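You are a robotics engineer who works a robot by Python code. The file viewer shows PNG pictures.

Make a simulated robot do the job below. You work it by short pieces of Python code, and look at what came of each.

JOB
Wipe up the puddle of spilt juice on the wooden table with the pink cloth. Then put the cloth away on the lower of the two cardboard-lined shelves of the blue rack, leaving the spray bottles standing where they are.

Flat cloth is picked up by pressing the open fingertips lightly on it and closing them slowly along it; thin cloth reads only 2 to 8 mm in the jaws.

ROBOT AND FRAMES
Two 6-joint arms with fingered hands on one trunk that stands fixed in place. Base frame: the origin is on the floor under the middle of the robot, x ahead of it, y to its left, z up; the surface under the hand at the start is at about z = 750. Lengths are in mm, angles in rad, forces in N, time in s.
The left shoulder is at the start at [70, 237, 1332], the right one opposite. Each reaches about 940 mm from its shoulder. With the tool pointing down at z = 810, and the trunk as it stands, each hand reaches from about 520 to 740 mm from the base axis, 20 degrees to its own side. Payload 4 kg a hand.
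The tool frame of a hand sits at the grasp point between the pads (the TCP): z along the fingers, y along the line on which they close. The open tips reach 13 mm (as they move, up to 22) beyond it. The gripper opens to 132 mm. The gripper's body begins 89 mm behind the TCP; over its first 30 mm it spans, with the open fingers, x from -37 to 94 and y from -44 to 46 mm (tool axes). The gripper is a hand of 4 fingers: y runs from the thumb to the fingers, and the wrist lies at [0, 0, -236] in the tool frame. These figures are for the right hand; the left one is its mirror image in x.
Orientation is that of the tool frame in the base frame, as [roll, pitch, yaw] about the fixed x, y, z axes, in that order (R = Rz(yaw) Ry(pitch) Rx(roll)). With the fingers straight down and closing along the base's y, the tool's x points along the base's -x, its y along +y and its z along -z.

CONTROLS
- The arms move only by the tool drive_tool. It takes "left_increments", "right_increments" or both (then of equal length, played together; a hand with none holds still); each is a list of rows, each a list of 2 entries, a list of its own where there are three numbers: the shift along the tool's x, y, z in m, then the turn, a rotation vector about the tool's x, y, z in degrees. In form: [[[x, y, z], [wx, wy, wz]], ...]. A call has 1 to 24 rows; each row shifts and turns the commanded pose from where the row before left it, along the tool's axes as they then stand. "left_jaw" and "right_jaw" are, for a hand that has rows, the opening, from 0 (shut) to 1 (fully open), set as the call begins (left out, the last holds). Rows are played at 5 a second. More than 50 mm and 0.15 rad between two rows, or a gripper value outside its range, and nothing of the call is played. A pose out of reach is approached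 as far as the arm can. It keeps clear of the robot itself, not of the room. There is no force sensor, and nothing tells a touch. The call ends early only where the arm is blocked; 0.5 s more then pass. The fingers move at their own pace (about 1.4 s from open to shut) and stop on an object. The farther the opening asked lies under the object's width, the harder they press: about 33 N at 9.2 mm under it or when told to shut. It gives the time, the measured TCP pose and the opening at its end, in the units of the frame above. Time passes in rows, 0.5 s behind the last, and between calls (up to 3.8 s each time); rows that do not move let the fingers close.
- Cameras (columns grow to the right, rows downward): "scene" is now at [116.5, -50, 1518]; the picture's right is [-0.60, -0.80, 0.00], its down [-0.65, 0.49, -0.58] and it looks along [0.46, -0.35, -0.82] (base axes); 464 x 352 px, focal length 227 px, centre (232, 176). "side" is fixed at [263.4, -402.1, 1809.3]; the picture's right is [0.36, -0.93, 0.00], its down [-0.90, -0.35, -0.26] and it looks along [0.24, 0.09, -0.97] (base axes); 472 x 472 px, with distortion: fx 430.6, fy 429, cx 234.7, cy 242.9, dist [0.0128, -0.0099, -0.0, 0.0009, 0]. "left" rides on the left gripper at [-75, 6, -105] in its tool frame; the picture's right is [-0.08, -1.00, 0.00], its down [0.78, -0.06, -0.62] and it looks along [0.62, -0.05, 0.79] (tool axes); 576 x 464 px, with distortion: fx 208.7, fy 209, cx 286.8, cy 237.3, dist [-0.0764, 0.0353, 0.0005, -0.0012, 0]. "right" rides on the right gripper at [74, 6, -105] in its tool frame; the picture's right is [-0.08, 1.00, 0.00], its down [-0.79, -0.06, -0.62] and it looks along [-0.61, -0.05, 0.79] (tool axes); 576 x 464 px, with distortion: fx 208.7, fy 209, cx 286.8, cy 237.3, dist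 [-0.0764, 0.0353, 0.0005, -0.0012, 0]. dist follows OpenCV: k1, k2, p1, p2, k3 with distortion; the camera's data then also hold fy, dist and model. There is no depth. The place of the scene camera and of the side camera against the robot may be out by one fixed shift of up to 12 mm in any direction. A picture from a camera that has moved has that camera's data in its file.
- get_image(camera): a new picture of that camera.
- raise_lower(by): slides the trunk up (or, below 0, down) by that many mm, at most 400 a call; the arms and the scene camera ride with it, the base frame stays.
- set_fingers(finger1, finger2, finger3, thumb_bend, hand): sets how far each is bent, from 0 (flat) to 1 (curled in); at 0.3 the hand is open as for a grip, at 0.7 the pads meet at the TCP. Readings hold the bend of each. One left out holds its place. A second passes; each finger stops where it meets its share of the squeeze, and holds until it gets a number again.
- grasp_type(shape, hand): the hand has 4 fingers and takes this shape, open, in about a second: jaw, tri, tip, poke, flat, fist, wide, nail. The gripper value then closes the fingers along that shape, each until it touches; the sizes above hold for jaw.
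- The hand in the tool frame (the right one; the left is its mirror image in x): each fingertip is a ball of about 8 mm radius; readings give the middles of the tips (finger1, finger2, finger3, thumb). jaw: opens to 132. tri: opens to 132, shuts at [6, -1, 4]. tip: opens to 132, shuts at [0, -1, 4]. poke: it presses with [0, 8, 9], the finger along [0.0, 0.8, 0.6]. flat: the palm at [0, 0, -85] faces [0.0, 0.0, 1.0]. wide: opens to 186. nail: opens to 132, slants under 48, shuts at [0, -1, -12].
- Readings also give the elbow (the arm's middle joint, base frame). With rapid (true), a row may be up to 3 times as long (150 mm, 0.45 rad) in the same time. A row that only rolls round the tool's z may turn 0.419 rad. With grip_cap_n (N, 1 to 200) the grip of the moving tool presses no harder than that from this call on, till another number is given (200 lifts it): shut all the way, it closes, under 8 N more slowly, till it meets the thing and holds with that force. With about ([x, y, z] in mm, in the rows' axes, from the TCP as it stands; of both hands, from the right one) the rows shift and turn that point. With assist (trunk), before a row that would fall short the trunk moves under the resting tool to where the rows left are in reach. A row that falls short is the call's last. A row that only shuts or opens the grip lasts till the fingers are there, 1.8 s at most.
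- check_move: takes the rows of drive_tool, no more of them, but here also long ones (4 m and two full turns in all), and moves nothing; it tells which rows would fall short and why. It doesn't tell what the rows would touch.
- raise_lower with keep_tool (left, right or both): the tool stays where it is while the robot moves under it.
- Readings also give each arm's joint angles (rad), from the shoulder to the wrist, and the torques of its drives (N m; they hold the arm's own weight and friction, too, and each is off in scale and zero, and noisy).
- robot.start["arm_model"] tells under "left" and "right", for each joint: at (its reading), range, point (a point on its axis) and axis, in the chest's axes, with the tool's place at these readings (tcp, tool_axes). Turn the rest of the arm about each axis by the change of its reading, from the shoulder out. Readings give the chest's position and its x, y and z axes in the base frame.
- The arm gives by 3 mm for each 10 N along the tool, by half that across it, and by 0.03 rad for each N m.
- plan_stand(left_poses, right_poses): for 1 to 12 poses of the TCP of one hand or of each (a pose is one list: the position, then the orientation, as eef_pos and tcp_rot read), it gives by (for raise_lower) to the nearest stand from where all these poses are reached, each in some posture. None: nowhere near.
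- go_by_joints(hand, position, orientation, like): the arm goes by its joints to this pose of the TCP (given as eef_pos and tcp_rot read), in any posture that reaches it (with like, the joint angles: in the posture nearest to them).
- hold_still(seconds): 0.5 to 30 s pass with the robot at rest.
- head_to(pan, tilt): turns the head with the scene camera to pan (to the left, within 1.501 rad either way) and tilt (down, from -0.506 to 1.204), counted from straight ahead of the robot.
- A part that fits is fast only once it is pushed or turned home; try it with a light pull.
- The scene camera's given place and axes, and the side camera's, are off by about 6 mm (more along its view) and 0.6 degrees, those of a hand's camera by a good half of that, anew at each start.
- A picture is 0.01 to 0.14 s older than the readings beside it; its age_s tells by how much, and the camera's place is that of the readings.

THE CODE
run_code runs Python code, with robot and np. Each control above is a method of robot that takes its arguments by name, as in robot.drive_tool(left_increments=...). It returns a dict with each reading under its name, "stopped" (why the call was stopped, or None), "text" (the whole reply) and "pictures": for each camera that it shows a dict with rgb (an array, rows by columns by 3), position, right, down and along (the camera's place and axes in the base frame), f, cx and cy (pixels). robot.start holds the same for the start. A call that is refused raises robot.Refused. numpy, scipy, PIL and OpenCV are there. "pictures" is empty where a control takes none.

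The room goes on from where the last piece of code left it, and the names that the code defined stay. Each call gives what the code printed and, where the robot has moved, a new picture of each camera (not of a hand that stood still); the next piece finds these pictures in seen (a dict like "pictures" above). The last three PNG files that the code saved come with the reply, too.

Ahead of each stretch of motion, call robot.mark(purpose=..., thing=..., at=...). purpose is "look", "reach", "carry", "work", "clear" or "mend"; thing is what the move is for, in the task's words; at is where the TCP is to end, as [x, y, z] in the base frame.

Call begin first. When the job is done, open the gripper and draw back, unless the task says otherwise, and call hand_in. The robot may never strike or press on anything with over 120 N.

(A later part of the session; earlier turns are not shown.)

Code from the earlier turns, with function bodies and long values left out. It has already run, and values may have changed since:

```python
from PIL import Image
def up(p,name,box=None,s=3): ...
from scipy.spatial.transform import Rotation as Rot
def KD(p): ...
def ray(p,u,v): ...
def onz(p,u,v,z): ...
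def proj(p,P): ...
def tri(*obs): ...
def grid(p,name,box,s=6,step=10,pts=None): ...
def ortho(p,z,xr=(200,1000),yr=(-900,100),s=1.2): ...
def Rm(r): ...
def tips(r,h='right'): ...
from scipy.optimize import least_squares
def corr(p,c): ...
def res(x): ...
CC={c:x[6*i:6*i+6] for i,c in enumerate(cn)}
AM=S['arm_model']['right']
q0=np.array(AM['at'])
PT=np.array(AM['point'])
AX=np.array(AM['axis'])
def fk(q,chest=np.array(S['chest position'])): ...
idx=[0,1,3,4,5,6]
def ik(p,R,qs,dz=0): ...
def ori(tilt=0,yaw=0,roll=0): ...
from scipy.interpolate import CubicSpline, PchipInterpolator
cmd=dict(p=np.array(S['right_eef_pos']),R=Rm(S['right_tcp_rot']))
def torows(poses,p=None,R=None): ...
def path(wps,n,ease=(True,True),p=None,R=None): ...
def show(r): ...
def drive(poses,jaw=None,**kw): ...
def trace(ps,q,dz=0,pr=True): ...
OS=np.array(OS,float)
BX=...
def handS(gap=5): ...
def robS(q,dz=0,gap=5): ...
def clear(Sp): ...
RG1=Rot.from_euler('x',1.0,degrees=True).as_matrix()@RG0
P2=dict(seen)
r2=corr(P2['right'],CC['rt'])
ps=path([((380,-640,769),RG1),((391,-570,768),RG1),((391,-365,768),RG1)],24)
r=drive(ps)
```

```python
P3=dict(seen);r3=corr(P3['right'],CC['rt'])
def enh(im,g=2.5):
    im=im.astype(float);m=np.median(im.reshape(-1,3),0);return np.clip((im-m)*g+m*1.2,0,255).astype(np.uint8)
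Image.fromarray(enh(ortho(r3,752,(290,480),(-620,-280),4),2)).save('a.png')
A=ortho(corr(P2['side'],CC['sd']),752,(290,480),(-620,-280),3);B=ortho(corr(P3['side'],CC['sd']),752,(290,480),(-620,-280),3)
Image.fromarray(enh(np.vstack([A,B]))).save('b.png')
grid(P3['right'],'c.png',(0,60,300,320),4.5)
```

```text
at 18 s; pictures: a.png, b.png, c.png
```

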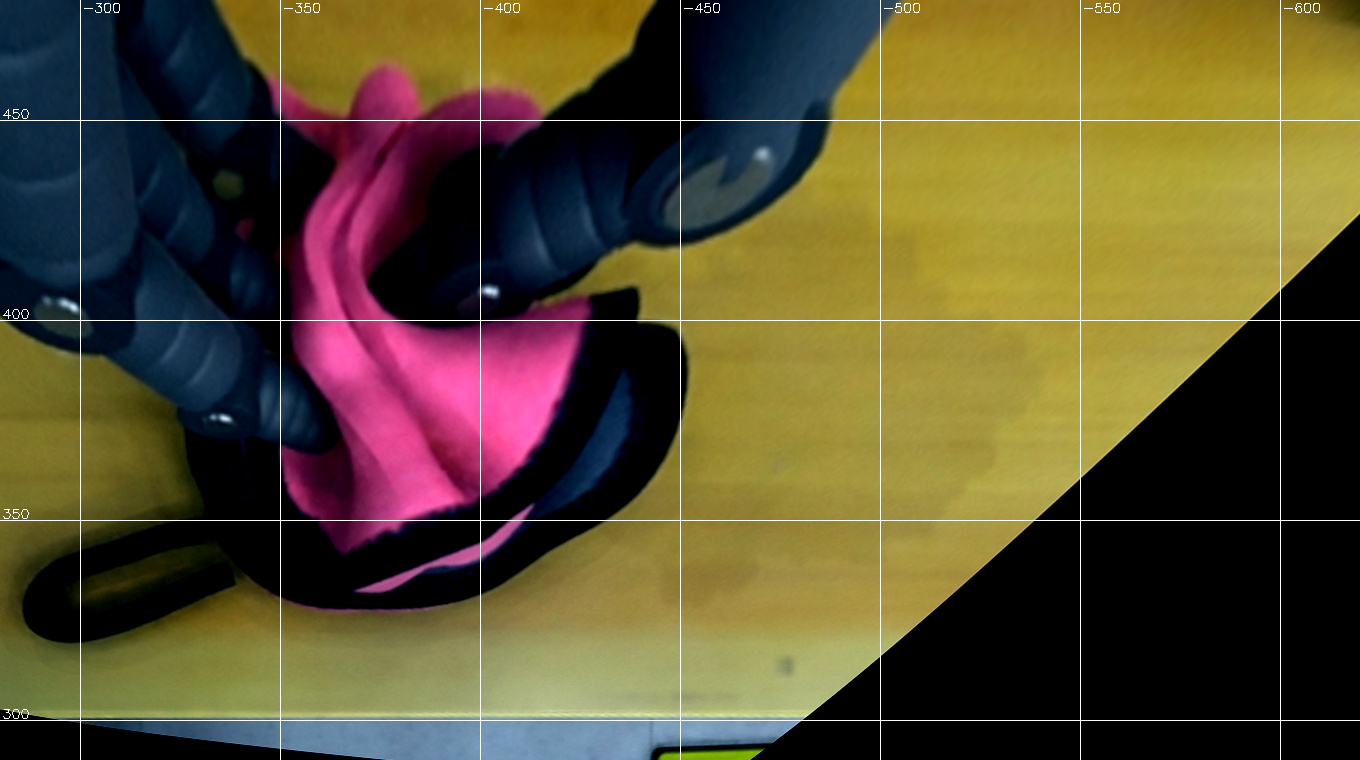

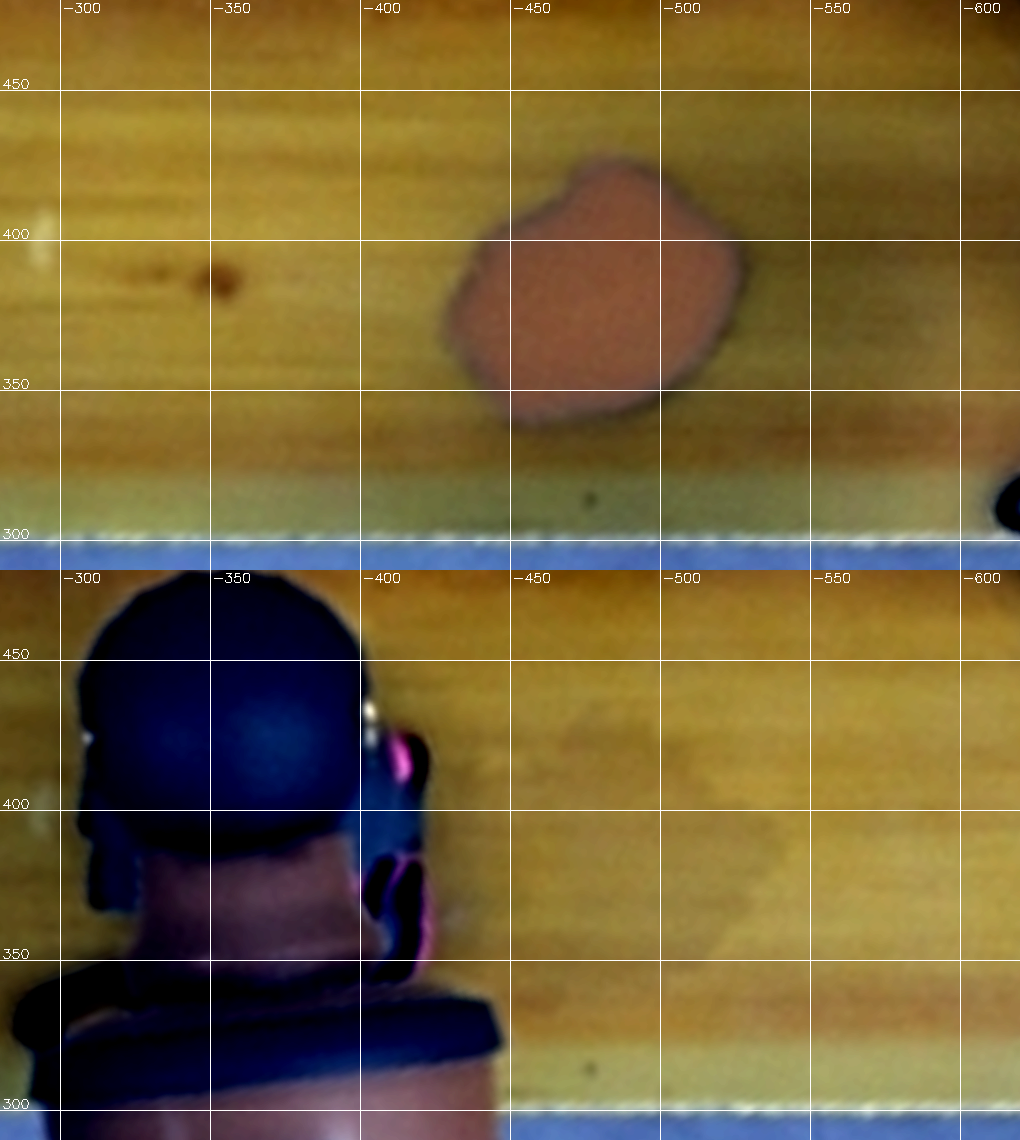

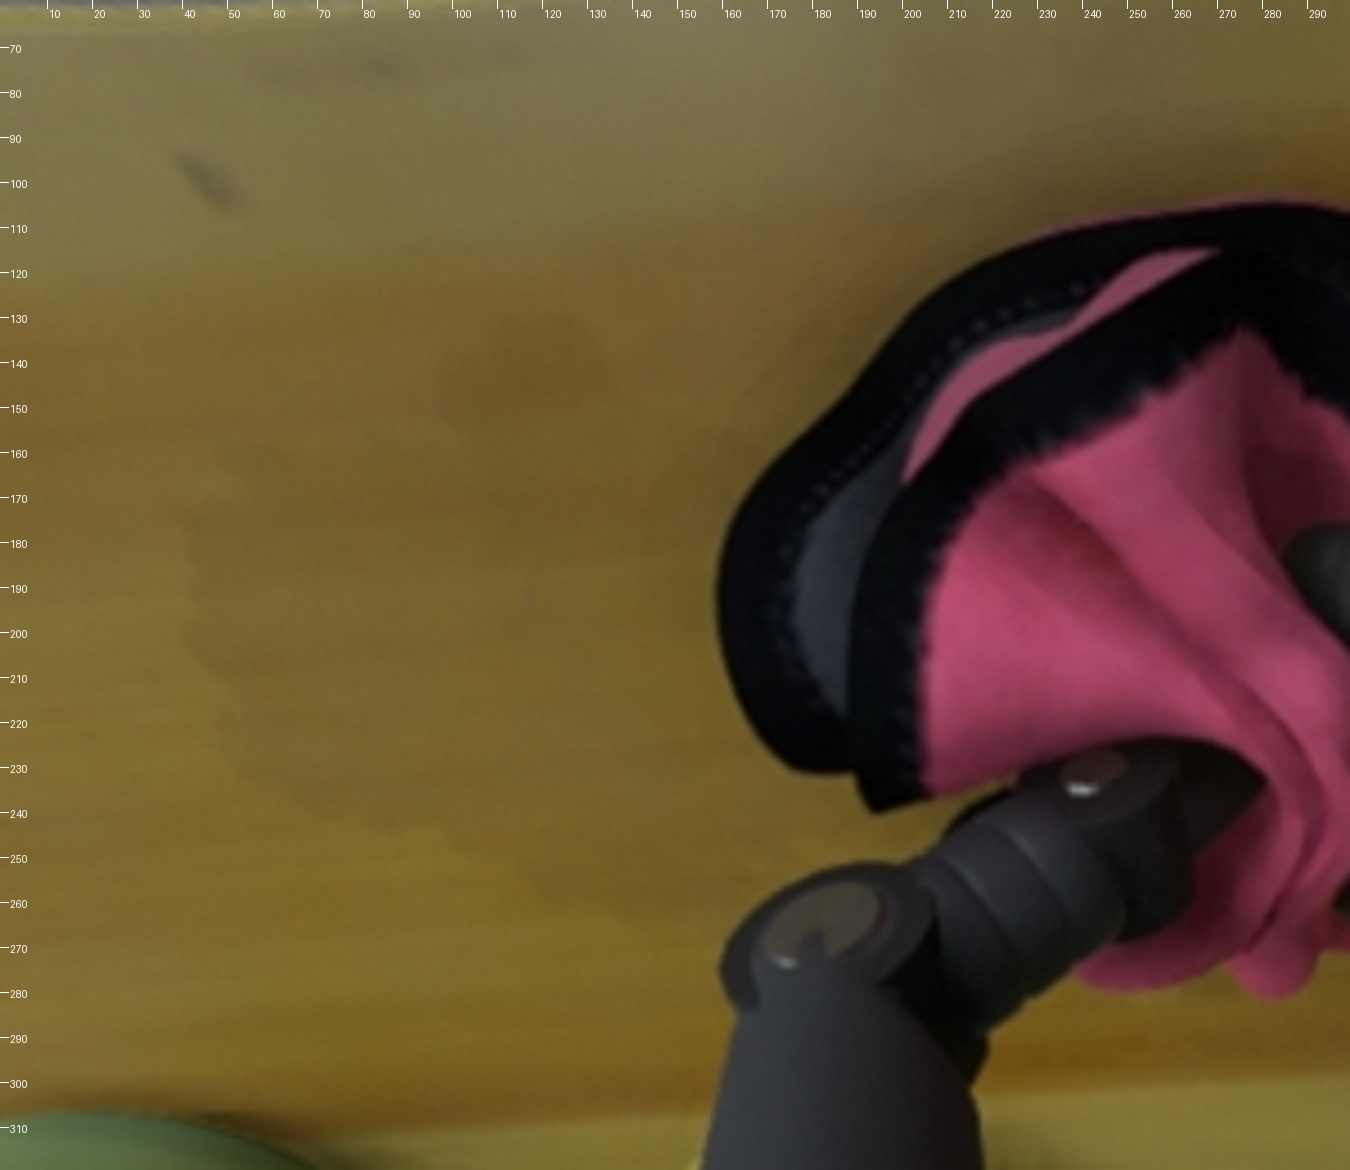

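```python
robot.mark(purpose='work',thing='puddle of spilt juice',at=[402,-375,768])
def smooth(wps,n):
    Ps=np.array([cmd['p']]+wps,float);s=np.r_[0,np.cumsum(np.linalg.norm(np.diff(Ps,axis=0),axis=1))];s/=s[-1]
    t=(np.arange(n)+.5)/n;v=np.sin(np.minimum(t/.12,1)*np.pi/2)*np.sin(np.minimum((1-t)/.12,1)*np.pi/2)
    f=PchipInterpolator(s,Ps);return [(f(min(a,1)),cmd['R']) for a in np.cumsum(v)/v.sum()]
ps=smooth([(360,-425,768),(356,-470,767.5),(362,-520,767.5),(384,-545,767.5),(402,-520,767.5),(404,-470,767.5),(402,-375,768)],24)
print(robot.check_move(right_increments=torows(ps))['text'])
r=drive(ps)
P4=dict(seen)
```

```text
every row is in reach
right fingertips at the last pose, as now bent (base frame): [[380.0, -366.0, 765.0], [403.0, -359.0, 763.0], [426.0, -368.0, 765.0], [402.0, -385.0, 767.0]]
t 23.4 stop None pos [402.3, -376.5, 769.6] err [ 0.3 -1.5  1.6] [-0.003  0.    -0.002] gap 11.7
  tips [[23.3, 7.8, 2.7], [-0.2, 16.2, 5.0], [-22.9, 7.9, 2.6], [0.2, -9.3, 1.2]] bend [0.71, 0.65, 0.71, 0.67]
  q [-0.129, 0.471, 0.0, 1.789, -2.66, 1.634, 1.709] tau [6.13, 7.86, -0.37, 5.62, 0.41, 0.13, 0.07] chest [-0.5, -0.3, 1332.3]
at 23 s; pictures: scene, right, side
```

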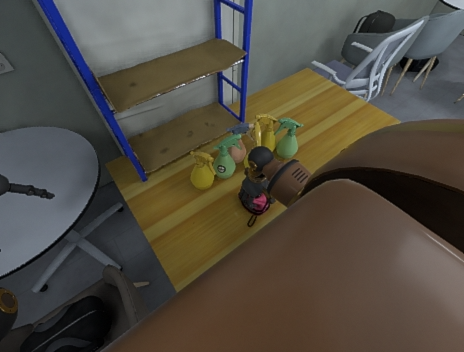

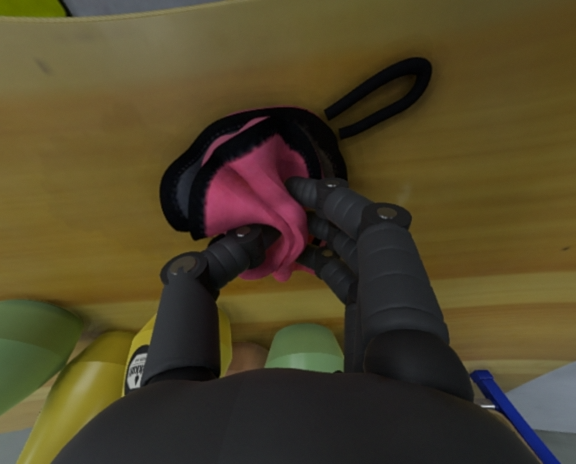

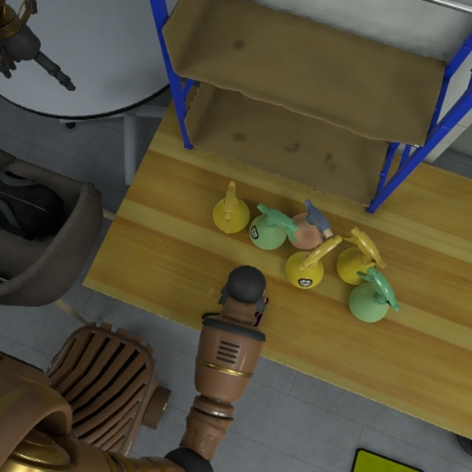

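```python
P4=dict(seen);r4=corr(P4['right'],CC['rt'])
Image.fromarray(enh(ortho(r4,752,(290,480),(-620,-280),4),3)).save('a.png')
A=ortho(corr(P3['side'],CC['sd']),752,(290,480),(-720,-330),3);B=ortho(corr(P4['side'],CC['sd']),752,(290,480),(-720,-330),3)
Image.fromarray(enh(np.vstack([A,B]),3)).save('b.png')
```

```text
at 23 s; pictures: a.png, b.png
```

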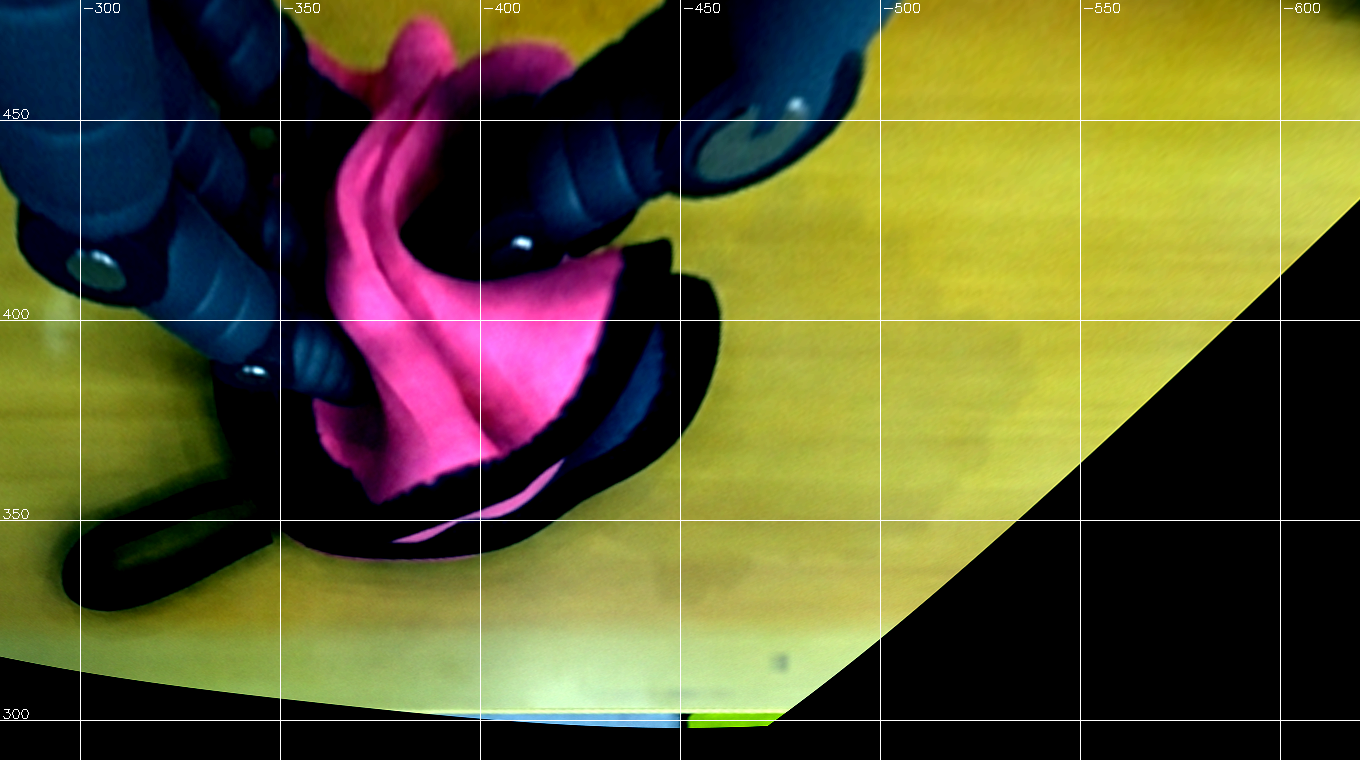

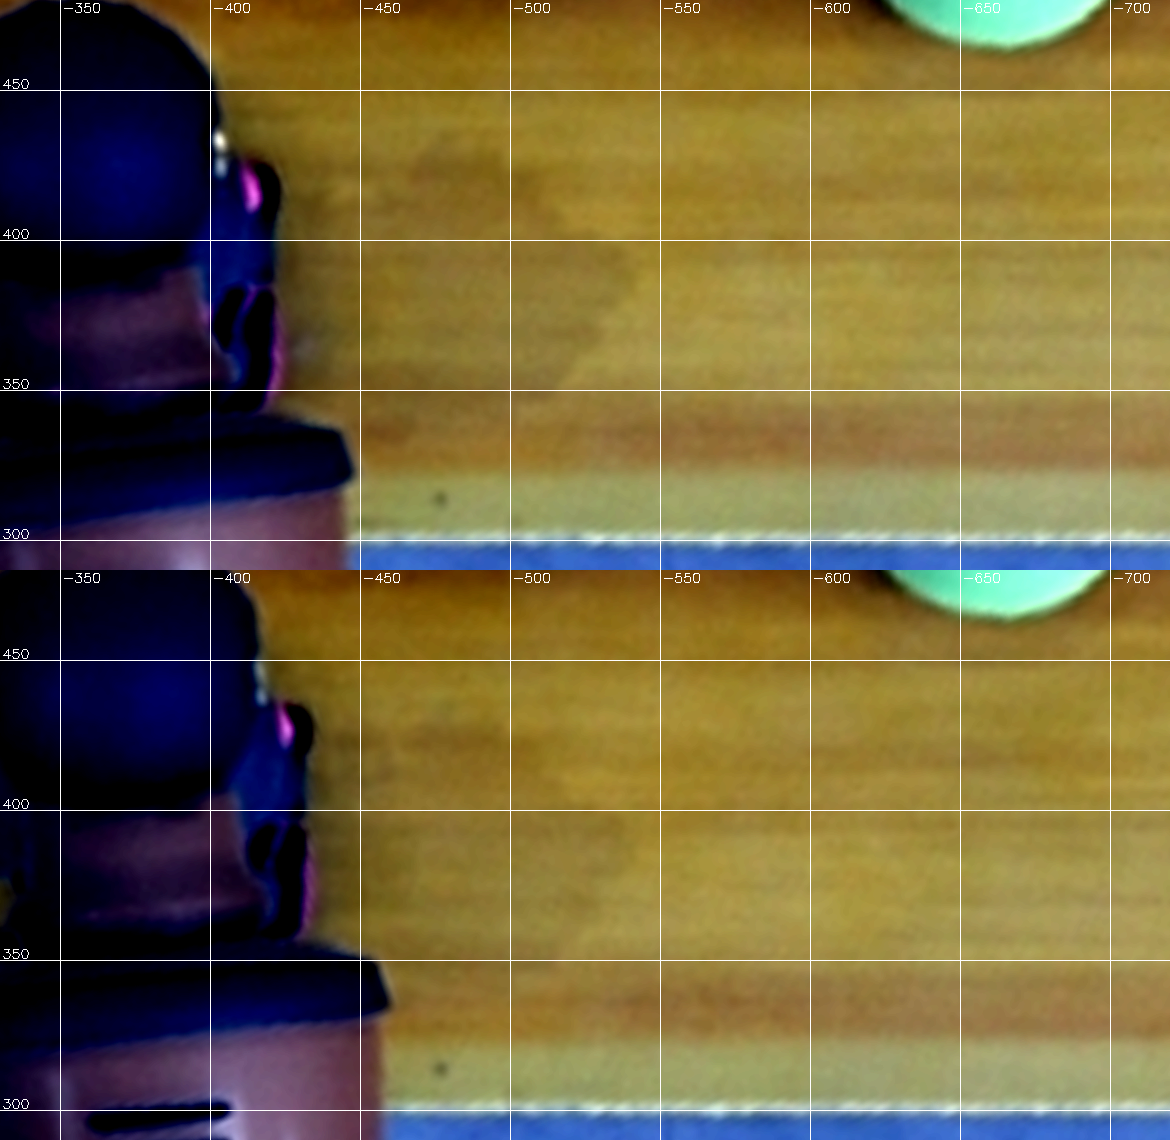

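```python
import time
from scipy.optimize import minimize
AXn=AX/np.maximum(np.linalg.norm(AX,axis=1,keepdims=True),1e-9)
CH=np.array([-0.5,-0.3,1332.3])
def fkb(Q,dz=0):
    n=len(Q);R=np.tile(np.eye(3),(n,1,1));t=np.zeros((n,3));pts=[]
    for i in range(7):
        pts.append(R@PT[i]+t)
        if i==2:continue
        Ri=Rot.from_rotvec(np.outer(Q[:,i]-q0[i],AXn[i])).as_matrix()
        t=t+np.einsum('nij,nj->ni',R,PT[i]-Ri@PT[i]);R=R@Ri
    c=CH+[0,0,dz]
    return R@np.array(AM['tcp'])+t+c,R@np.array(AM['tool_axes']).T,np.stack(pts,1)+c
FA=np.array([(50,35),(115,62),(150,62),(190,62),(230,60),(290,50),(343,55)],float)
def sph(Q,dz,gap=12,cloth=((0,0,-10,55),(0,0,-55,50))):
    P,R,pts=fkb(Q,dz);H=handS(gap)
    a=np.einsum('nij,kj->nki',R,H[:,:3])+P[:,None];w,e=pts[:,5],pts[:,3];u=(e-w)/np.linalg.norm(e-w,axis=1,keepdims=True)
    b=w[:,None]+u[:,None]*FA[None,:,0:1];cl=np.array(cloth,float).reshape(-1,4);c=P[:,None]+cl[None,:,:3]
    return np.concatenate([a,b,c],1),np.r_[H[:,3],FA[:,1],cl[:,3]],P,R,len(cl)
BK=list(BX);LO=np.array([BX[k][0] for k in BK],float);HI=np.array([BX[k][1] for k in BK],float)
from scipy.spatial.distance import cdist
def dists(Q,dz,**kw):
    C,rad,P,R,nc=sph(Q,dz,**kw);n,m,_=C.shape
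    db=(cdist(C.reshape(-1,3),OS[:,:3])-OS[:,3]).min(1).reshape(n,m)-rad
    dx=np.linalg.norm(np.maximum(np.maximum(LO-C[:,:,None],C[:,:,None]-HI),0),axis=3)-rad[None,:,None]
    return db,dx,P,R,nc
def rep(Q,dz,**kw):
    db,dx,P,R,nc=dists(Q,dz,**kw);m=db.shape[1]-nc
    for i in range(len(Q)):
        z=R[i][:,2];k=dx[i,:m].min(0)
        print(P[i].round(),'tilt %d yaw %d'%(np.degrees(np.arccos(-z[2])),np.degrees(np.arctan2(z[1],z[0]))),Q[i].round(2),'bot',db[i,:m].min().round(),db[i,:m].argmin(),BK[k.argmin()],k.min().round(),('clothbot %d '%db[i,m:].min()+BK[dx[i,m:].min(0).argmin()]+' %d'%dx[i,m:].min()) if nc else '')
qcur=np.array(r['right_joint angles'])
def optimise(wps,dz,yr,margin=45):
    q=qcur.copy();Ks=[]
    for p,o in wps:
        q,e,_=ik(np.array(p,float),ori(*o),q,dz);Ks.append(q)
    Ks=np.array(Ks);n=len(Ks);s=np.linspace(0,1,n);u=np.linspace(0,1,31)
    def traj(v):
        K=Ks.copy();K[1:,idx]=v.reshape(n-1,6);return CubicSpline(s,K,bc_type='natural')(u)
    def f(v):
        Q=traj(v);db,dx,P,R,nc=dists(Q,dz);m=db.shape[1]-nc
        dx[-7:,m:,BK.index('lower')]=99;dx[:,m:,BK.index('table')]=99;dx[-4:,:m,BK.index('lower')]+=10
        dx[:,m:]+=20
        pen=np.r_[np.maximum(margin-db,0).ravel(),np.maximum(margin-dx.min(2),0).ravel()]
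        return np.r_[pen**2/25,(P[-1,0]-815)*.7,(P[-1,2]-850)*1.5,max(P[-1,1]-yr[1],0)*2,max(yr[0]-P[-1,1],0)*2,
           np.maximum(-2.74-Q[:,4],0)*600,np.maximum(.42-Q[:,3],0)*600,np.maximum(Q[:,5]-1.9,0)*600,np.maximum(.35-Q[:,5],0)*300,np.maximum(Q[:,6]-2.85,0)*600,
           np.diff(P,axis=0).ravel()*.12,np.diff(P,2,axis=0).ravel()*.6,np.diff(Q,axis=0).ravel()*25,np.diff(Q,2,axis=0).ravel()*120]
    so=least_squares(f,Ks[1:,idx].ravel(),max_nfev=60,x_scale=.1);return traj(so.x),so.cost
t0=time.time()
WL=[((400,-372,850),(0,0,0)),((450,-230,900),(22,55,55)),((580,-160,930),(35,45,55)),((710,-180,925),(45,30,60)),((815,-220,850),(45,22,60))]
WT=[((400,-372,850),(0,0,0)),((430,-340,1040),(40,30,60)),((580,-300,1080),(70,20,80)),((740,-300,1000),(62,15,90)),((815,-320,850),(45,10,90))]
RES={}
for nm,W,dz in (('L',WL,0),('L',WL,35),('T',WT,0)):
    Q,c=optimise(W,dz,(-450,-205));RES[nm,dz]=Q;print(nm,dz,round(c),round(time.time()-t0));rep(Q[::2],dz)
```

```text
L 0 436 4
code23:32: RuntimeWarning: invalid value encountered in arccos
  print(P[i].round(),'tilt %d yaw %d'%(np.degrees(np.arccos(-z[2])),np.degrees(np.arctan2(z[1],z[0]))),Q[i].round(2),'bot',db[i,:m].min().round(),db[i,:m].argmin(),BK[k.argmin()],k.min().round(),('clothbot %d '%db[i,m:].min()+BK[dx[i,m:].min(0).argmin()]+' %d'%dx[i,m:].min()) if nc else '')
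Traceback (most recent call last):
  File "code23", line 55, in <module>
    Q,c=optimise(W,dz,(-450,-205));RES[nm,dz]=Q;print(nm,dz,round(c),round(time.time()-t0));rep(Q[::2],dz)
                                                                                            ~~~^^^^^^^^^^^
  File "code23", line 32, in rep
    print(P[i].round(),'tilt %d yaw %d'%(np.degrees(np.arccos(-z[2])),np.degrees(np.arctan2(z[1],z[0]))),Q[i].round(2),'bot',db[i,:m].min().round(),db[i,:m].argmin(),BK[k.argmin()],k.min().round(),('clothbot %d '%db[i,m:].min()+BK[dx[i,m:].min(0).argmin()]+' %d'%dx[i,m:].min()) if nc else '')
                       ~~~~~~~~~~~~~~~~^~~~~~~~~~~~~~~~~~~~~~~~~~~~~~~~~~~~~~~~~~~~~~~~~~~~~~~~~~~~~~~~~
ValueError: cannot convert float NaN to integer
at 23 s; pictures: none, as the robot has not moved
```

```python
def rep(Q,dz,**kw):
    db,dx,P,R,nc=dists(Q,dz,**kw);m=db.shape[1]-nc
    for i in range(len(Q)):
        z=R[i][:,2];k=dx[i,:m].min(0)
        print(P[i].round(),'tilt %d yaw %d'%(np.degrees(np.arccos(np.clip(-z[2],-1,1))),np.degrees(np.arctan2(z[1],z[0]))),'x',R[i][:,0].round(1),Q[i][idx].round(2),'bot',db[i,:m].min().round(),db[i,:m].argmin(),BK[k.argmin()],k.min().round(),('clothbot %d '%db[i,m:].min()+BK[dx[i,m:].min(0).argmin()]+' %d'%dx[i,m:].min()) if nc else '')
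for nm,W,dz in (('L',WL,0),('L',WL,35),('T',WT,0)):
    Q,c=optimise(W,dz,(-450,-205));RES[nm,dz]=Q;print(nm,dz,round(c),round(time.time()-t0));rep(Q[::2],dz)
```

```text
L 0 436 18
[ 400. -373.  851.] tilt 0 yaw -11 x [-1. -0.  0.] [-0.11  0.58  1.99 -2.54  1.81  1.8 ] bot 89.0 17 table 84.0 clothbot 67 table -6
[ 408. -330.  857.] tilt 5 yaw 63 x [-1. -0. -0.] [-0.11  0.51  2.03 -2.53  1.8   1.8 ] bot 80.0 8 table 89.0 clothbot 66 table 0
[ 418. -290.  868.] tilt 11 yaw 62 x [-1.  -0.  -0.1] [-0.1   0.44  2.07 -2.51  1.79  1.8 ] bot 73.0 6 table 98.0 clothbot 49 table 10
[ 431. -253.  880.] tilt 17 yaw 60 x [-1.  -0.  -0.2] [-0.08  0.37  2.09 -2.5   1.76  1.8 ] bot 72.0 3 table 109.0 clothbot 41 table 22
[ 451. -222.  893.] tilt 23 yaw 58 x [-1.   0.  -0.2] [-0.05  0.3   2.09 -2.5   1.73  1.79] bot 67.0 16 table 122.0 clothbot 41 table 35
[ 478. -195.  906.] tilt 28 yaw 55 x [-1.   0.  -0.3] [-0.01  0.24  2.07 -2.5   1.69  1.79] bot 53.0 16 table 134.0 clothbot 46 table 49
[ 509. -174.  919.] tilt 33 yaw 52 x [-0.9  0.1 -0.3] [ 0.04  0.18  2.03 -2.52  1.63  1.79] bot 45.0 17 table 147.0 clothbot 45 table 62
[ 542. -159.  932.] tilt 38 yaw 48 x [-0.9  0.1 -0.4] [ 0.09  0.13  1.99 -2.55  1.57  1.79] bot 46.0 17 table 160.0 clothbot 47 table 74
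[ 574. -153.  943.] tilt 41 yaw 43 x [-0.9  0.2 -0.4] [ 0.13  0.09  1.94 -2.58  1.5   1.79] bot 47.0 17 postL 129.0 clothbot 51 table 86
[ 605. -154.  952.] tilt 44 yaw 38 x [-0.8  0.2 -0.5] [ 0.17  0.07  1.89 -2.62  1.42  1.79] bot 44.0 16 postL 101.0 clothbot 48 flap 78
[ 637. -161.  954.] tilt 46 yaw 33 x [-0.8  0.3 -0.5] [ 0.22  0.06  1.82 -2.66  1.35  1.79] bot 43.0 16 postL 78.0 clothbot 41 flap 52
[ 672. -171.  949.] tilt 47 yaw 29 x [-0.8  0.3 -0.6] [ 0.28  0.06  1.72 -2.69  1.26  1.79] bot 42.0 17 postL 63.0 clothbot 41 flap 30
[ 710. -181.  934.] tilt 47 yaw 26 x [-0.8  0.3 -0.6] [ 0.36  0.06  1.56 -2.72  1.18  1.8 ] bot 44.0 3 upper 50.0 clothbot 50 flap 19
[ 747. -190.  910.] tilt 46 yaw 24 x [-0.7  0.4 -0.5] [ 0.45  0.05  1.36 -2.73  1.08  1.8 ] bot 41.0 3 upper 41.0 clothbot 73 lower 2
[ 778. -197.  882.] tilt 44 yaw 23 x [-0.8  0.4 -0.5] [ 0.55  0.05  1.13 -2.74  0.98  1.8 ] bot 37.0 19 upper 37.0 clothbot 101 lower -25
[ 801. -204.  854.] tilt 42 yaw 22 x [-0.8  0.5 -0.5] [ 0.66  0.05  0.88 -2.74  0.89  1.81] bot 26.0 19 upper 31.0 clothbot 127 lower -50
L 35 202 23
[ 400. -373.  851.] tilt 0 yaw -11 x [-1. -0.  0.] [-0.13  0.52  1.91 -2.61  1.74  1.74] bot 89.0 17 table 84.0 clothbot 67 table -6
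[ 409. -327.  858.] tilt 6 yaw 66 x [-1. -0. -0.] [-0.12  0.45  1.95 -2.59  1.73  1.74] bot 79.0 8 table 90.0 clothbot 64 table 0
[ 420. -283.  869.] tilt 12 yaw 64 x [-1.  -0.  -0.1] [-0.11  0.38  1.99 -2.56  1.72  1.74] bot 72.0 6 table 100.0 clothbot 46 table 12
[ 436. -245.  883.] tilt 18 yaw 62 x [-1.  -0.  -0.2] [-0.09  0.31  2.01 -2.55  1.7   1.74] bot 69.0 3 table 112.0 clothbot 40 table 26
[ 459. -213.  898.] tilt 24 yaw 58 x [-1.   0.  -0.2] [-0.06  0.25  2.01 -2.54  1.66  1.74] bot 61.0 16 table 127.0 clothbot 42 table 41
[ 490. -188.  914.] tilt 29 yaw 54 x [-1.   0.1 -0.3] [-0.01  0.19  1.99 -2.54  1.61  1.74] bot 47.0 16 table 142.0 clothbot 45 table 57
[ 527. -170.  929.] tilt 34 yaw 50 x [-0.9  0.1 -0.4] [ 0.04  0.14  1.95 -2.56  1.54  1.74] bot 44.0 17 table 157.0 clothbot 43 table 72
[ 565. -159.  942.] tilt 39 yaw 45 x [-0.9  0.2 -0.4] [ 0.1   0.1   1.89 -2.58  1.46  1.74] bot 44.0 16 postL 139.0 clothbot 45 table 84
[ 603. -156.  950.] tilt 42 yaw 40 x [-0.9  0.2 -0.5] [ 0.15  0.08  1.82 -2.61  1.37  1.74] bot 42.0 16 postL 103.0 clothbot 45 flap 81
[ 640. -160.  952.] tilt 45 yaw 35 x [-0.8  0.3 -0.5] [ 0.21  0.06  1.73 -2.64  1.28  1.75] bot 42.0 16 postL 75.0 clothbot 42 flap 49
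[ 675. -170.  947.] tilt 46 yaw 30 x [-0.8  0.3 -0.5] [ 0.27  0.06  1.63 -2.67  1.18  1.75] bot 42.0 17 postL 60.0 clothbot 42 flap 27
[ 710. -181.  936.] tilt 47 yaw 26 x [-0.7  0.3 -0.6] [ 0.33  0.06  1.49 -2.69  1.08  1.75] bot 44.0 3 upper 49.0 clothbot 51 flap 20
[ 743. -191.  918.] tilt 48 yaw 23 x [-0.7  0.4 -0.6] [ 0.41  0.05  1.32 -2.71  0.97  1.76] bot 42.0 3 upper 41.0 clothbot 69 lower 11
[ 773. -198.  896.] tilt 47 yaw 21 x [-0.7  0.4 -0.6] [ 0.5   0.05  1.13 -2.72  0.87  1.76] bot 42.0 3 upper 42.0 clothbot 93 lower -10
[ 796. -203.  873.] tilt 46 yaw 19 x [-0.7  0.5 -0.5] [ 0.6   0.04  0.91 -2.73  0.77  1.77] bot 41.0 19 upper 39.0 clothbot 117 lower -34
[ 812. -205.  851.] tilt 44 yaw 17 x [-0.7  0.5 -0.5] [ 0.7   0.03  0.68 -2.74  0.67  1.77] bot 35.0 19 lower 29.0 clothbot 137 lower -50
T 0 650 30
[ 400. -373.  851.] tilt 0 yaw -11 x [-1. -0.  0.] [-0.11  0.58  1.99 -2.54  1.81  1.8 ] bot 89.0 17 table 84.0 clothbot 67 table -6
[ 413. -335.  891.] tilt 11 yaw 13 x [-1.   0.  -0.2] [-0.17  0.6   2.17 -2.53  1.71  1.95] bot 77.0 7 table 121.0 clothbot 61 table 34
[ 422. -295.  936.] tilt 22 yaw 17 x [-0.9  0.1 -0.3] [-0.21  0.63  2.34 -2.52  1.6   2.09] bot 65.0 6 table 164.0 clothbot 44 table 79
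[ 430. -259.  981.] tilt 33 yaw 20 x [-0.9  0.2 -0.5] [-0.25  0.65  2.46 -2.53  1.46  2.23] bot 79.0 6 table 208.0 clothbot 41 table 124
[ 448. -236. 1024.] tilt 44 yaw 22 x [-0.8  0.3 -0.6] [-0.26  0.68  2.52 -2.55  1.3   2.36] bot 94.0 15 upper 236.0 clothbot 40 table 166
[ 479. -229. 1062.] tilt 55 yaw 21 x [-0.6  0.4 -0.7] [-0.25  0.7   2.52 -2.6   1.1   2.48] bot 108.0 15 upper 206.0 clothbot 40 upper 180
[ 516. -238. 1091.] tilt 65 yaw 19 x [-0.5  0.5 -0.7] [-0.22  0.71  2.46 -2.65  0.92  2.58] bot 121.0 15 upper 171.0 clothbot 43 upper 141
[ 556. -261. 1107.] tilt 72 yaw 16 x [-0.4  0.6 -0.7] [-0.17  0.7   2.36 -2.7   0.78  2.67] bot 121.0 16 upper 134.0 clothbot 44 upper 101
[ 595. -291. 1100.] tilt 74 yaw 12 x [-0.3  0.7 -0.6] [-0.1   0.64  2.24 -2.73  0.73  2.74] bot 115.0 16 upper 96.0 clothbot 42 upper 62
[ 631. -318. 1071.] tilt 71 yaw 7 x [-0.3  0.8 -0.5] [-0.01  0.55  2.1  -2.74  0.77  2.8 ] bot 87.0 16 upper 58.0 clothbot 36 upper 27
[ 664. -330. 1026.] tilt 65 yaw 5 x [-0.2  0.9 -0.3] [ 0.09  0.45  1.93 -2.74  0.84  2.84] bot 54.0 16 upper 34.0 clothbot 30 upper 17
[ 696. -326.  977.] tilt 58 yaw 6 x [-0.2  1.  -0.2] [ 0.2   0.35  1.74 -2.72  0.91  2.85] bot 36.0 17 upper 30.0 clothbot 34 upper 49
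[ 729. -318.  934.] tilt 52 yaw 9 x [-0.2  1.  -0.1] [ 0.32  0.28  1.52 -2.7   0.93  2.83] bot 35.0 3 upper 46.0 clothbot 51 lower 27
[ 763. -314.  900.] tilt 49 yaw 11 x [-0.2  1.  -0. ] [ 0.44  0.24  1.28 -2.66  0.91  2.79] bot 44.0 3 upper 51.0 clothbot 79 lower -6
[ 792. -315.  873.] tilt 46 yaw 13 x [-0.2  1.   0. ] [ 0.57  0.21  1.02 -2.63  0.85  2.73] bot 40.0 19 upper 46.0 clothbot 111 lower -33
[ 814. -320.  852.] tilt 44 yaw 14 x [-0.2  1.   0.1] [ 0.7   0.2   0.75 -2.59  0.77  2.66] bot 38.0 19 lower 26.0 clothbot 135 lower -50
at 23 s; pictures: none, as the robot has not moved
```

```python
robot.mark(purpose='carry',thing='pink cloth',at=[812,-208,850])
r=robot.raise_lower(by=40)
cmd['p']=cmd['p']+[0,0,40];show(r)
```

```text
t 24.7 stop None pos [402.9, -375.2, 807.9] err [ 0.9 -0.2 -0.1] [-0.001  0.001 -0.002] gap 11.6
  tips [[23.3, 7.8, 2.7], [-0.2, 16.2, 5.0], [-23.3, 6.9, 3.5], [0.2, -9.3, 1.2]] bend [0.71, 0.65, 0.71, 0.67]
  q [-0.129, 0.471, 0.0, 1.791, -2.658, 1.635, 1.71] tau [7.72, 9.16, -0.29, 5.87, 0.15, 0.1, 0.06] chest [2.0, -0.2, 1371.5]
at 25 s; pictures: scene, right, left, side
```

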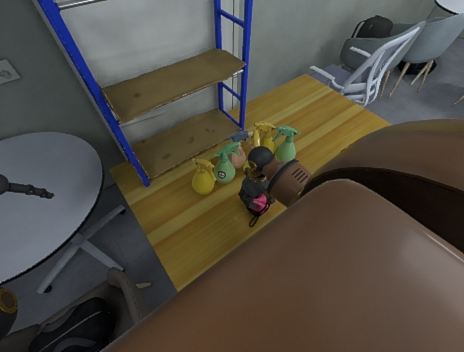

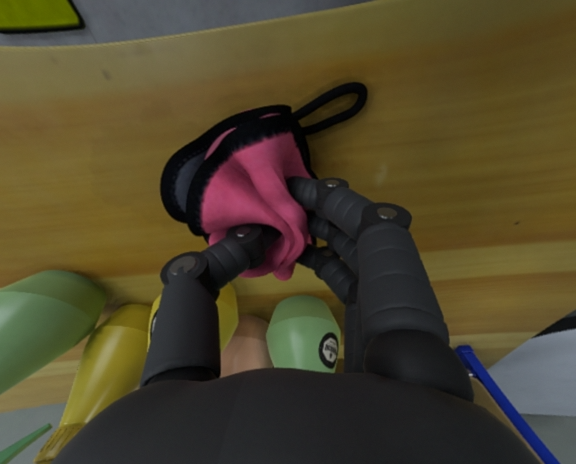

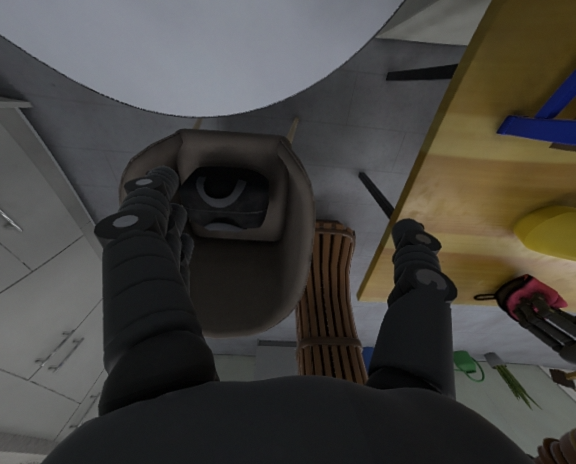

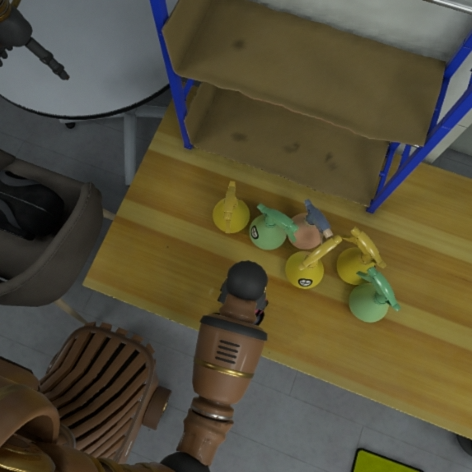

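```python
CH=np.array([1.0,-0.2,1331.5]);qcur=np.array(r['right_joint angles']);DZ=40
import inspect
def optimise(wps,dz,goal,yr,margin=48,cloth=((-10,0,-10,55),(-10,0,-45,50))):
    q=qcur.copy();Ks=[]
    for p,o in wps:
        q,e,_=ik(np.array(p,float),ori(*o) if len(o)==3 and np.ndim(o)==1 else o,q,dz);Ks.append(q)
    Ks=np.array(Ks);n=len(Ks);s=np.linspace(0,1,n);u=np.linspace(0,1,31)
    def traj(v):
        K=Ks.copy();K[1:,idx]=v.reshape(n-1,6);return CubicSpline(s,K,bc_type='natural')(u)
    def f(v):
        Q=traj(v);db,dx,P,R,nc=dists(Q,dz,cloth=cloth);m=db.shape[1]-nc
        dx[-6:,m:,BK.index('lower')]=99;dx[:8,m:,BK.index('table')]=99;dx[-4:,:m,BK.index('lower')]+=20;dx[:4,:m,BK.index('table')]+=20
        dx[:,m:]+=20
        pen=np.r_[np.maximum(margin-db,0).ravel(),np.maximum(margin-dx.min(2),0).ravel()]
        return np.r_[pen**2/25,(P[-1,0]-goal[0])*2,(P[-1,2]-goal[1])*2,max(P[-1,1]-yr[1],0)*2,max(yr[0]-P[-1,1],0)*2,
           np.maximum(-2.72-Q[:,4],0)*600,np.maximum(.5-Q[:,3],0)*600,np.maximum(Q[:,5]-1.9,0)*600,np.maximum(.35-Q[:,5],0)*300,np.maximum(Q[:,6]-2.85,0)*600,
           np.diff(P,axis=0).ravel()*.12,np.diff(P,2,axis=0).ravel()*.6,np.diff(Q,axis=0).ravel()*25,np.diff(Q,2,axis=0).ravel()*120]
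    so=least_squares(f,Ks[1:,idx].ravel(),max_nfev=80,x_scale=.1);return traj(so.x),so.cost
W=[(cmd['p'],cmd['R'])]+WL[1:]
Qp,c=optimise(W,DZ,(826,850),(-260,-210));print(c);rep(Qp[::2],DZ,cloth=((-10,0,-10,55),(-10,0,-45,50)))
Pp,Rp,_=fkb(Qp,DZ)
def orth(M):return Rot.from_matrix(M).as_matrix()
WP=[(Pp[i],orth(Rp[i])) for i in range(2,31,2)]
print(robot.check_move(right_increments=torows(path(WP,24)))['text'])
grid(seen['scene'],'a.png',(70,0,310,230),5.5)
```

```text
447.3288397440931
[ 403. -376.  808.] tilt 0 yaw 89 x [-1.  0.  0.] [-0.13  0.47  1.78 -2.66  1.63  1.7 ] bot 74.0 3 table 41.0 clothbot 65 table -38
[ 417. -325.  818.] tilt 7 yaw 60 x [-1.   0.  -0.1] [-0.13  0.4   1.84 -2.64  1.62  1.71] bot 71.0 7 table 50.0 clothbot 76 table -28
[ 431. -279.  833.] tilt 13 yaw 57 x [-1.   0.  -0.1] [-0.12  0.32  1.89 -2.63  1.6   1.72] bot 58.0 3 table 63.0 clothbot 55 table -13
[ 449. -238.  852.] tilt 20 yaw 54 x [-1.   0.1 -0.2] [-0.11  0.25  1.93 -2.62  1.57  1.73] bot 52.0 3 table 81.0 clothbot 44 table 4
[ 473. -205.  872.] tilt 26 yaw 51 x [-1.   0.1 -0.3] [-0.09  0.19  1.95 -2.62  1.53  1.73] bot 51.0 3 table 101.0 clothbot 45 table 25
[ 503. -179.  893.] tilt 31 yaw 47 x [-0.9  0.1 -0.3] [-0.05  0.13  1.94 -2.62  1.48  1.74] bot 47.0 17 table 122.0 clothbot 46 table 46
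[ 537. -162.  914.] tilt 37 yaw 43 x [-0.9  0.2 -0.4] [-0.    0.09  1.92 -2.63  1.42  1.74] bot 45.0 17 table 142.0 clothbot 48 table 66
[ 572. -151.  932.] tilt 41 yaw 39 x [-0.9  0.2 -0.5] [ 0.05  0.05  1.88 -2.65  1.34  1.74] bot 47.0 17 postL 131.0 clothbot 52 table 84
[ 607. -149.  945.] tilt 45 yaw 35 x [-0.8  0.3 -0.5] [ 0.1   0.03  1.83 -2.66  1.26  1.74] bot 47.0 17 postL 98.0 clothbot 52 flap 84
[ 641. -155.  952.] tilt 49 yaw 30 x [-0.8  0.3 -0.6] [ 0.15  0.03  1.76 -2.68  1.17  1.74] bot 45.0 17 postL 72.0 clothbot 46 flap 55
[ 676. -166.  952.] tilt 51 yaw 26 x [-0.7  0.3 -0.6] [ 0.21  0.03  1.66 -2.7   1.07  1.74] bot 44.0 17 postL 58.0 clothbot 43 flap 31
[ 712. -179.  943.] tilt 52 yaw 23 x [-0.7  0.4 -0.6] [ 0.28  0.04  1.53 -2.71  0.97  1.74] bot 45.0 3 upper 49.0 clothbot 49 flap 21
[ 749. -191.  926.] tilt 52 yaw 20 x [-0.7  0.4 -0.6] [ 0.37  0.04  1.34 -2.72  0.87  1.74] bot 42.0 3 upper 42.0 clothbot 66 flap 25
[ 783. -200.  903.] tilt 51 yaw 18 x [-0.7  0.4 -0.6] [ 0.48  0.04  1.12 -2.72  0.77  1.75] bot 44.0 3 upper 44.0 clothbot 92 lower 6
[ 809. -206.  879.] tilt 49 yaw 16 x [-0.7  0.5 -0.6] [ 0.6   0.04  0.88 -2.72  0.67  1.75] bot 39.0 19 upper 41.0 clothbot 118 lower -18
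[ 825. -210.  856.] tilt 47 yaw 15 x [-0.7  0.5 -0.6] [ 0.72  0.03  0.61 -2.72  0.56  1.76] bot 36.0 19 lower 34.0 clothbot 137 lower -40
every row is in reach
right fingertips at the last pose, as now bent (base frame): [[815.0, -191.0, 847.0], [833.0, -196.0, 862.0], [845.0, -215.0, 872.0], [824.0, -218.0, 852.0]]
at 25 s; pictures: scene, side, a.png
```

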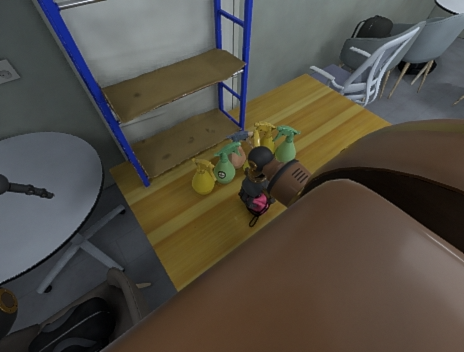

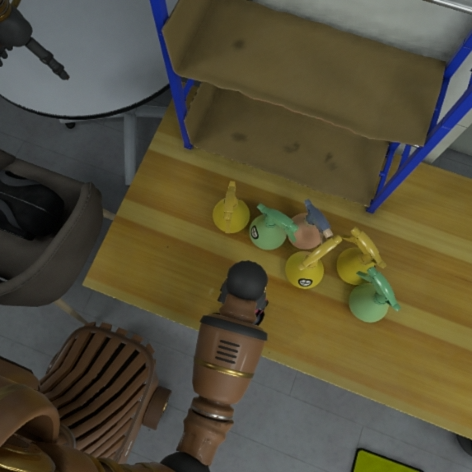

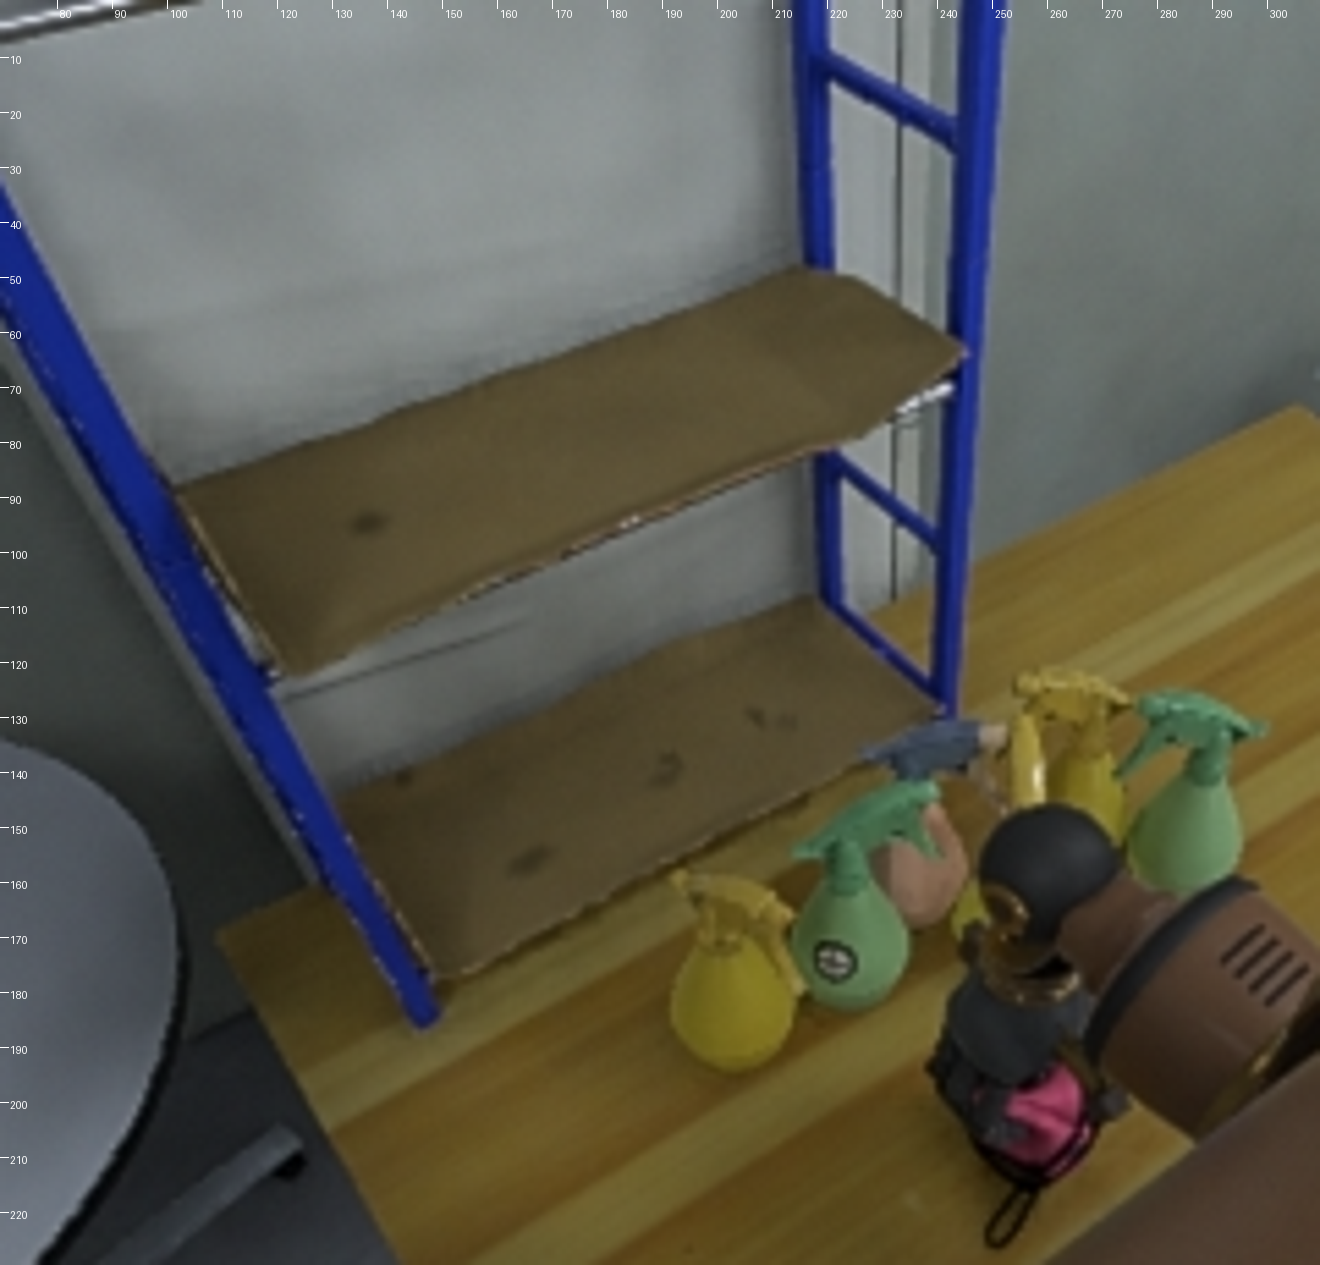

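```python
robot.mark(purpose='carry',thing='pink cloth',at=[825,-210,850])
ps=path(WP[:8],15)
r=drive(ps)
P5=dict(seen)
```

```text
t 28.8 stop None pos [607.6, -150.2, 945.3] err [ 0.5 -0.8  0.3] [ 0.001 -0.002  0.001] gap 11.0
  tips [[23.3, 7.8, 2.7], [-0.4, 16.9, 6.4], [-23.3, 6.9, 3.5], [0.2, -8.2, -0.2]] bend [0.71, 0.64, 0.71, 0.68]
  q [0.101, 0.037, 0.0, 1.833, -2.662, 1.26, 1.742] tau [12.44, 0.34, -0.05, 7.31, 0.47, -0.85, 0.06] chest [1.1, 0.3, 1371.2]
at 29 s; pictures: scene, right, side
```

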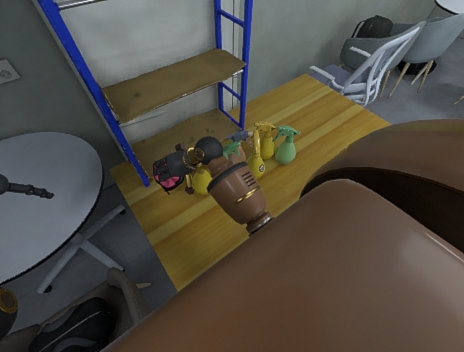

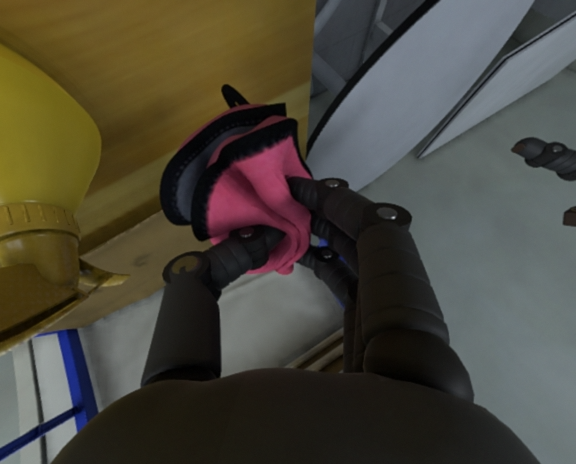

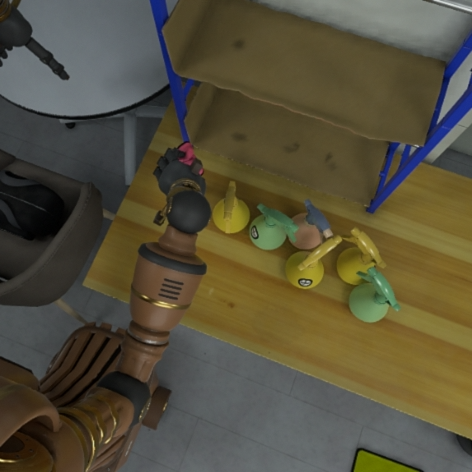

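```python
P5=dict(seen);r5=corr(P5['right'],CC['rt']);s5=corr(P5['side'],CC['sd']);c5=corr(P5['scene'],CC['sc'])
Image.fromarray(enh(ortho(s5,752,(280,500),(-800,-280),2.6),3)).save('a.png')
l5=robot.get_image(camera='left')['pictures']['left'];l5c=corr(l5,CC['lf'])
pts=[(x,y,z) for y in(-150,-200,-250,-300,-350) for x,z in((713,1070),(727,802),(940,802))]
grid(r5,'b.png',(0,40,460,440),3,step=20,pts=pts)
C,rad,_,_,_=sph(np.array([r['right_joint angles']]),DZ,cloth=())
grid(c5,'c.png',(130,110,290,240),8,pts=C[0])
```

```text
at 31 s; pictures: a.png, b.png, c.png
```

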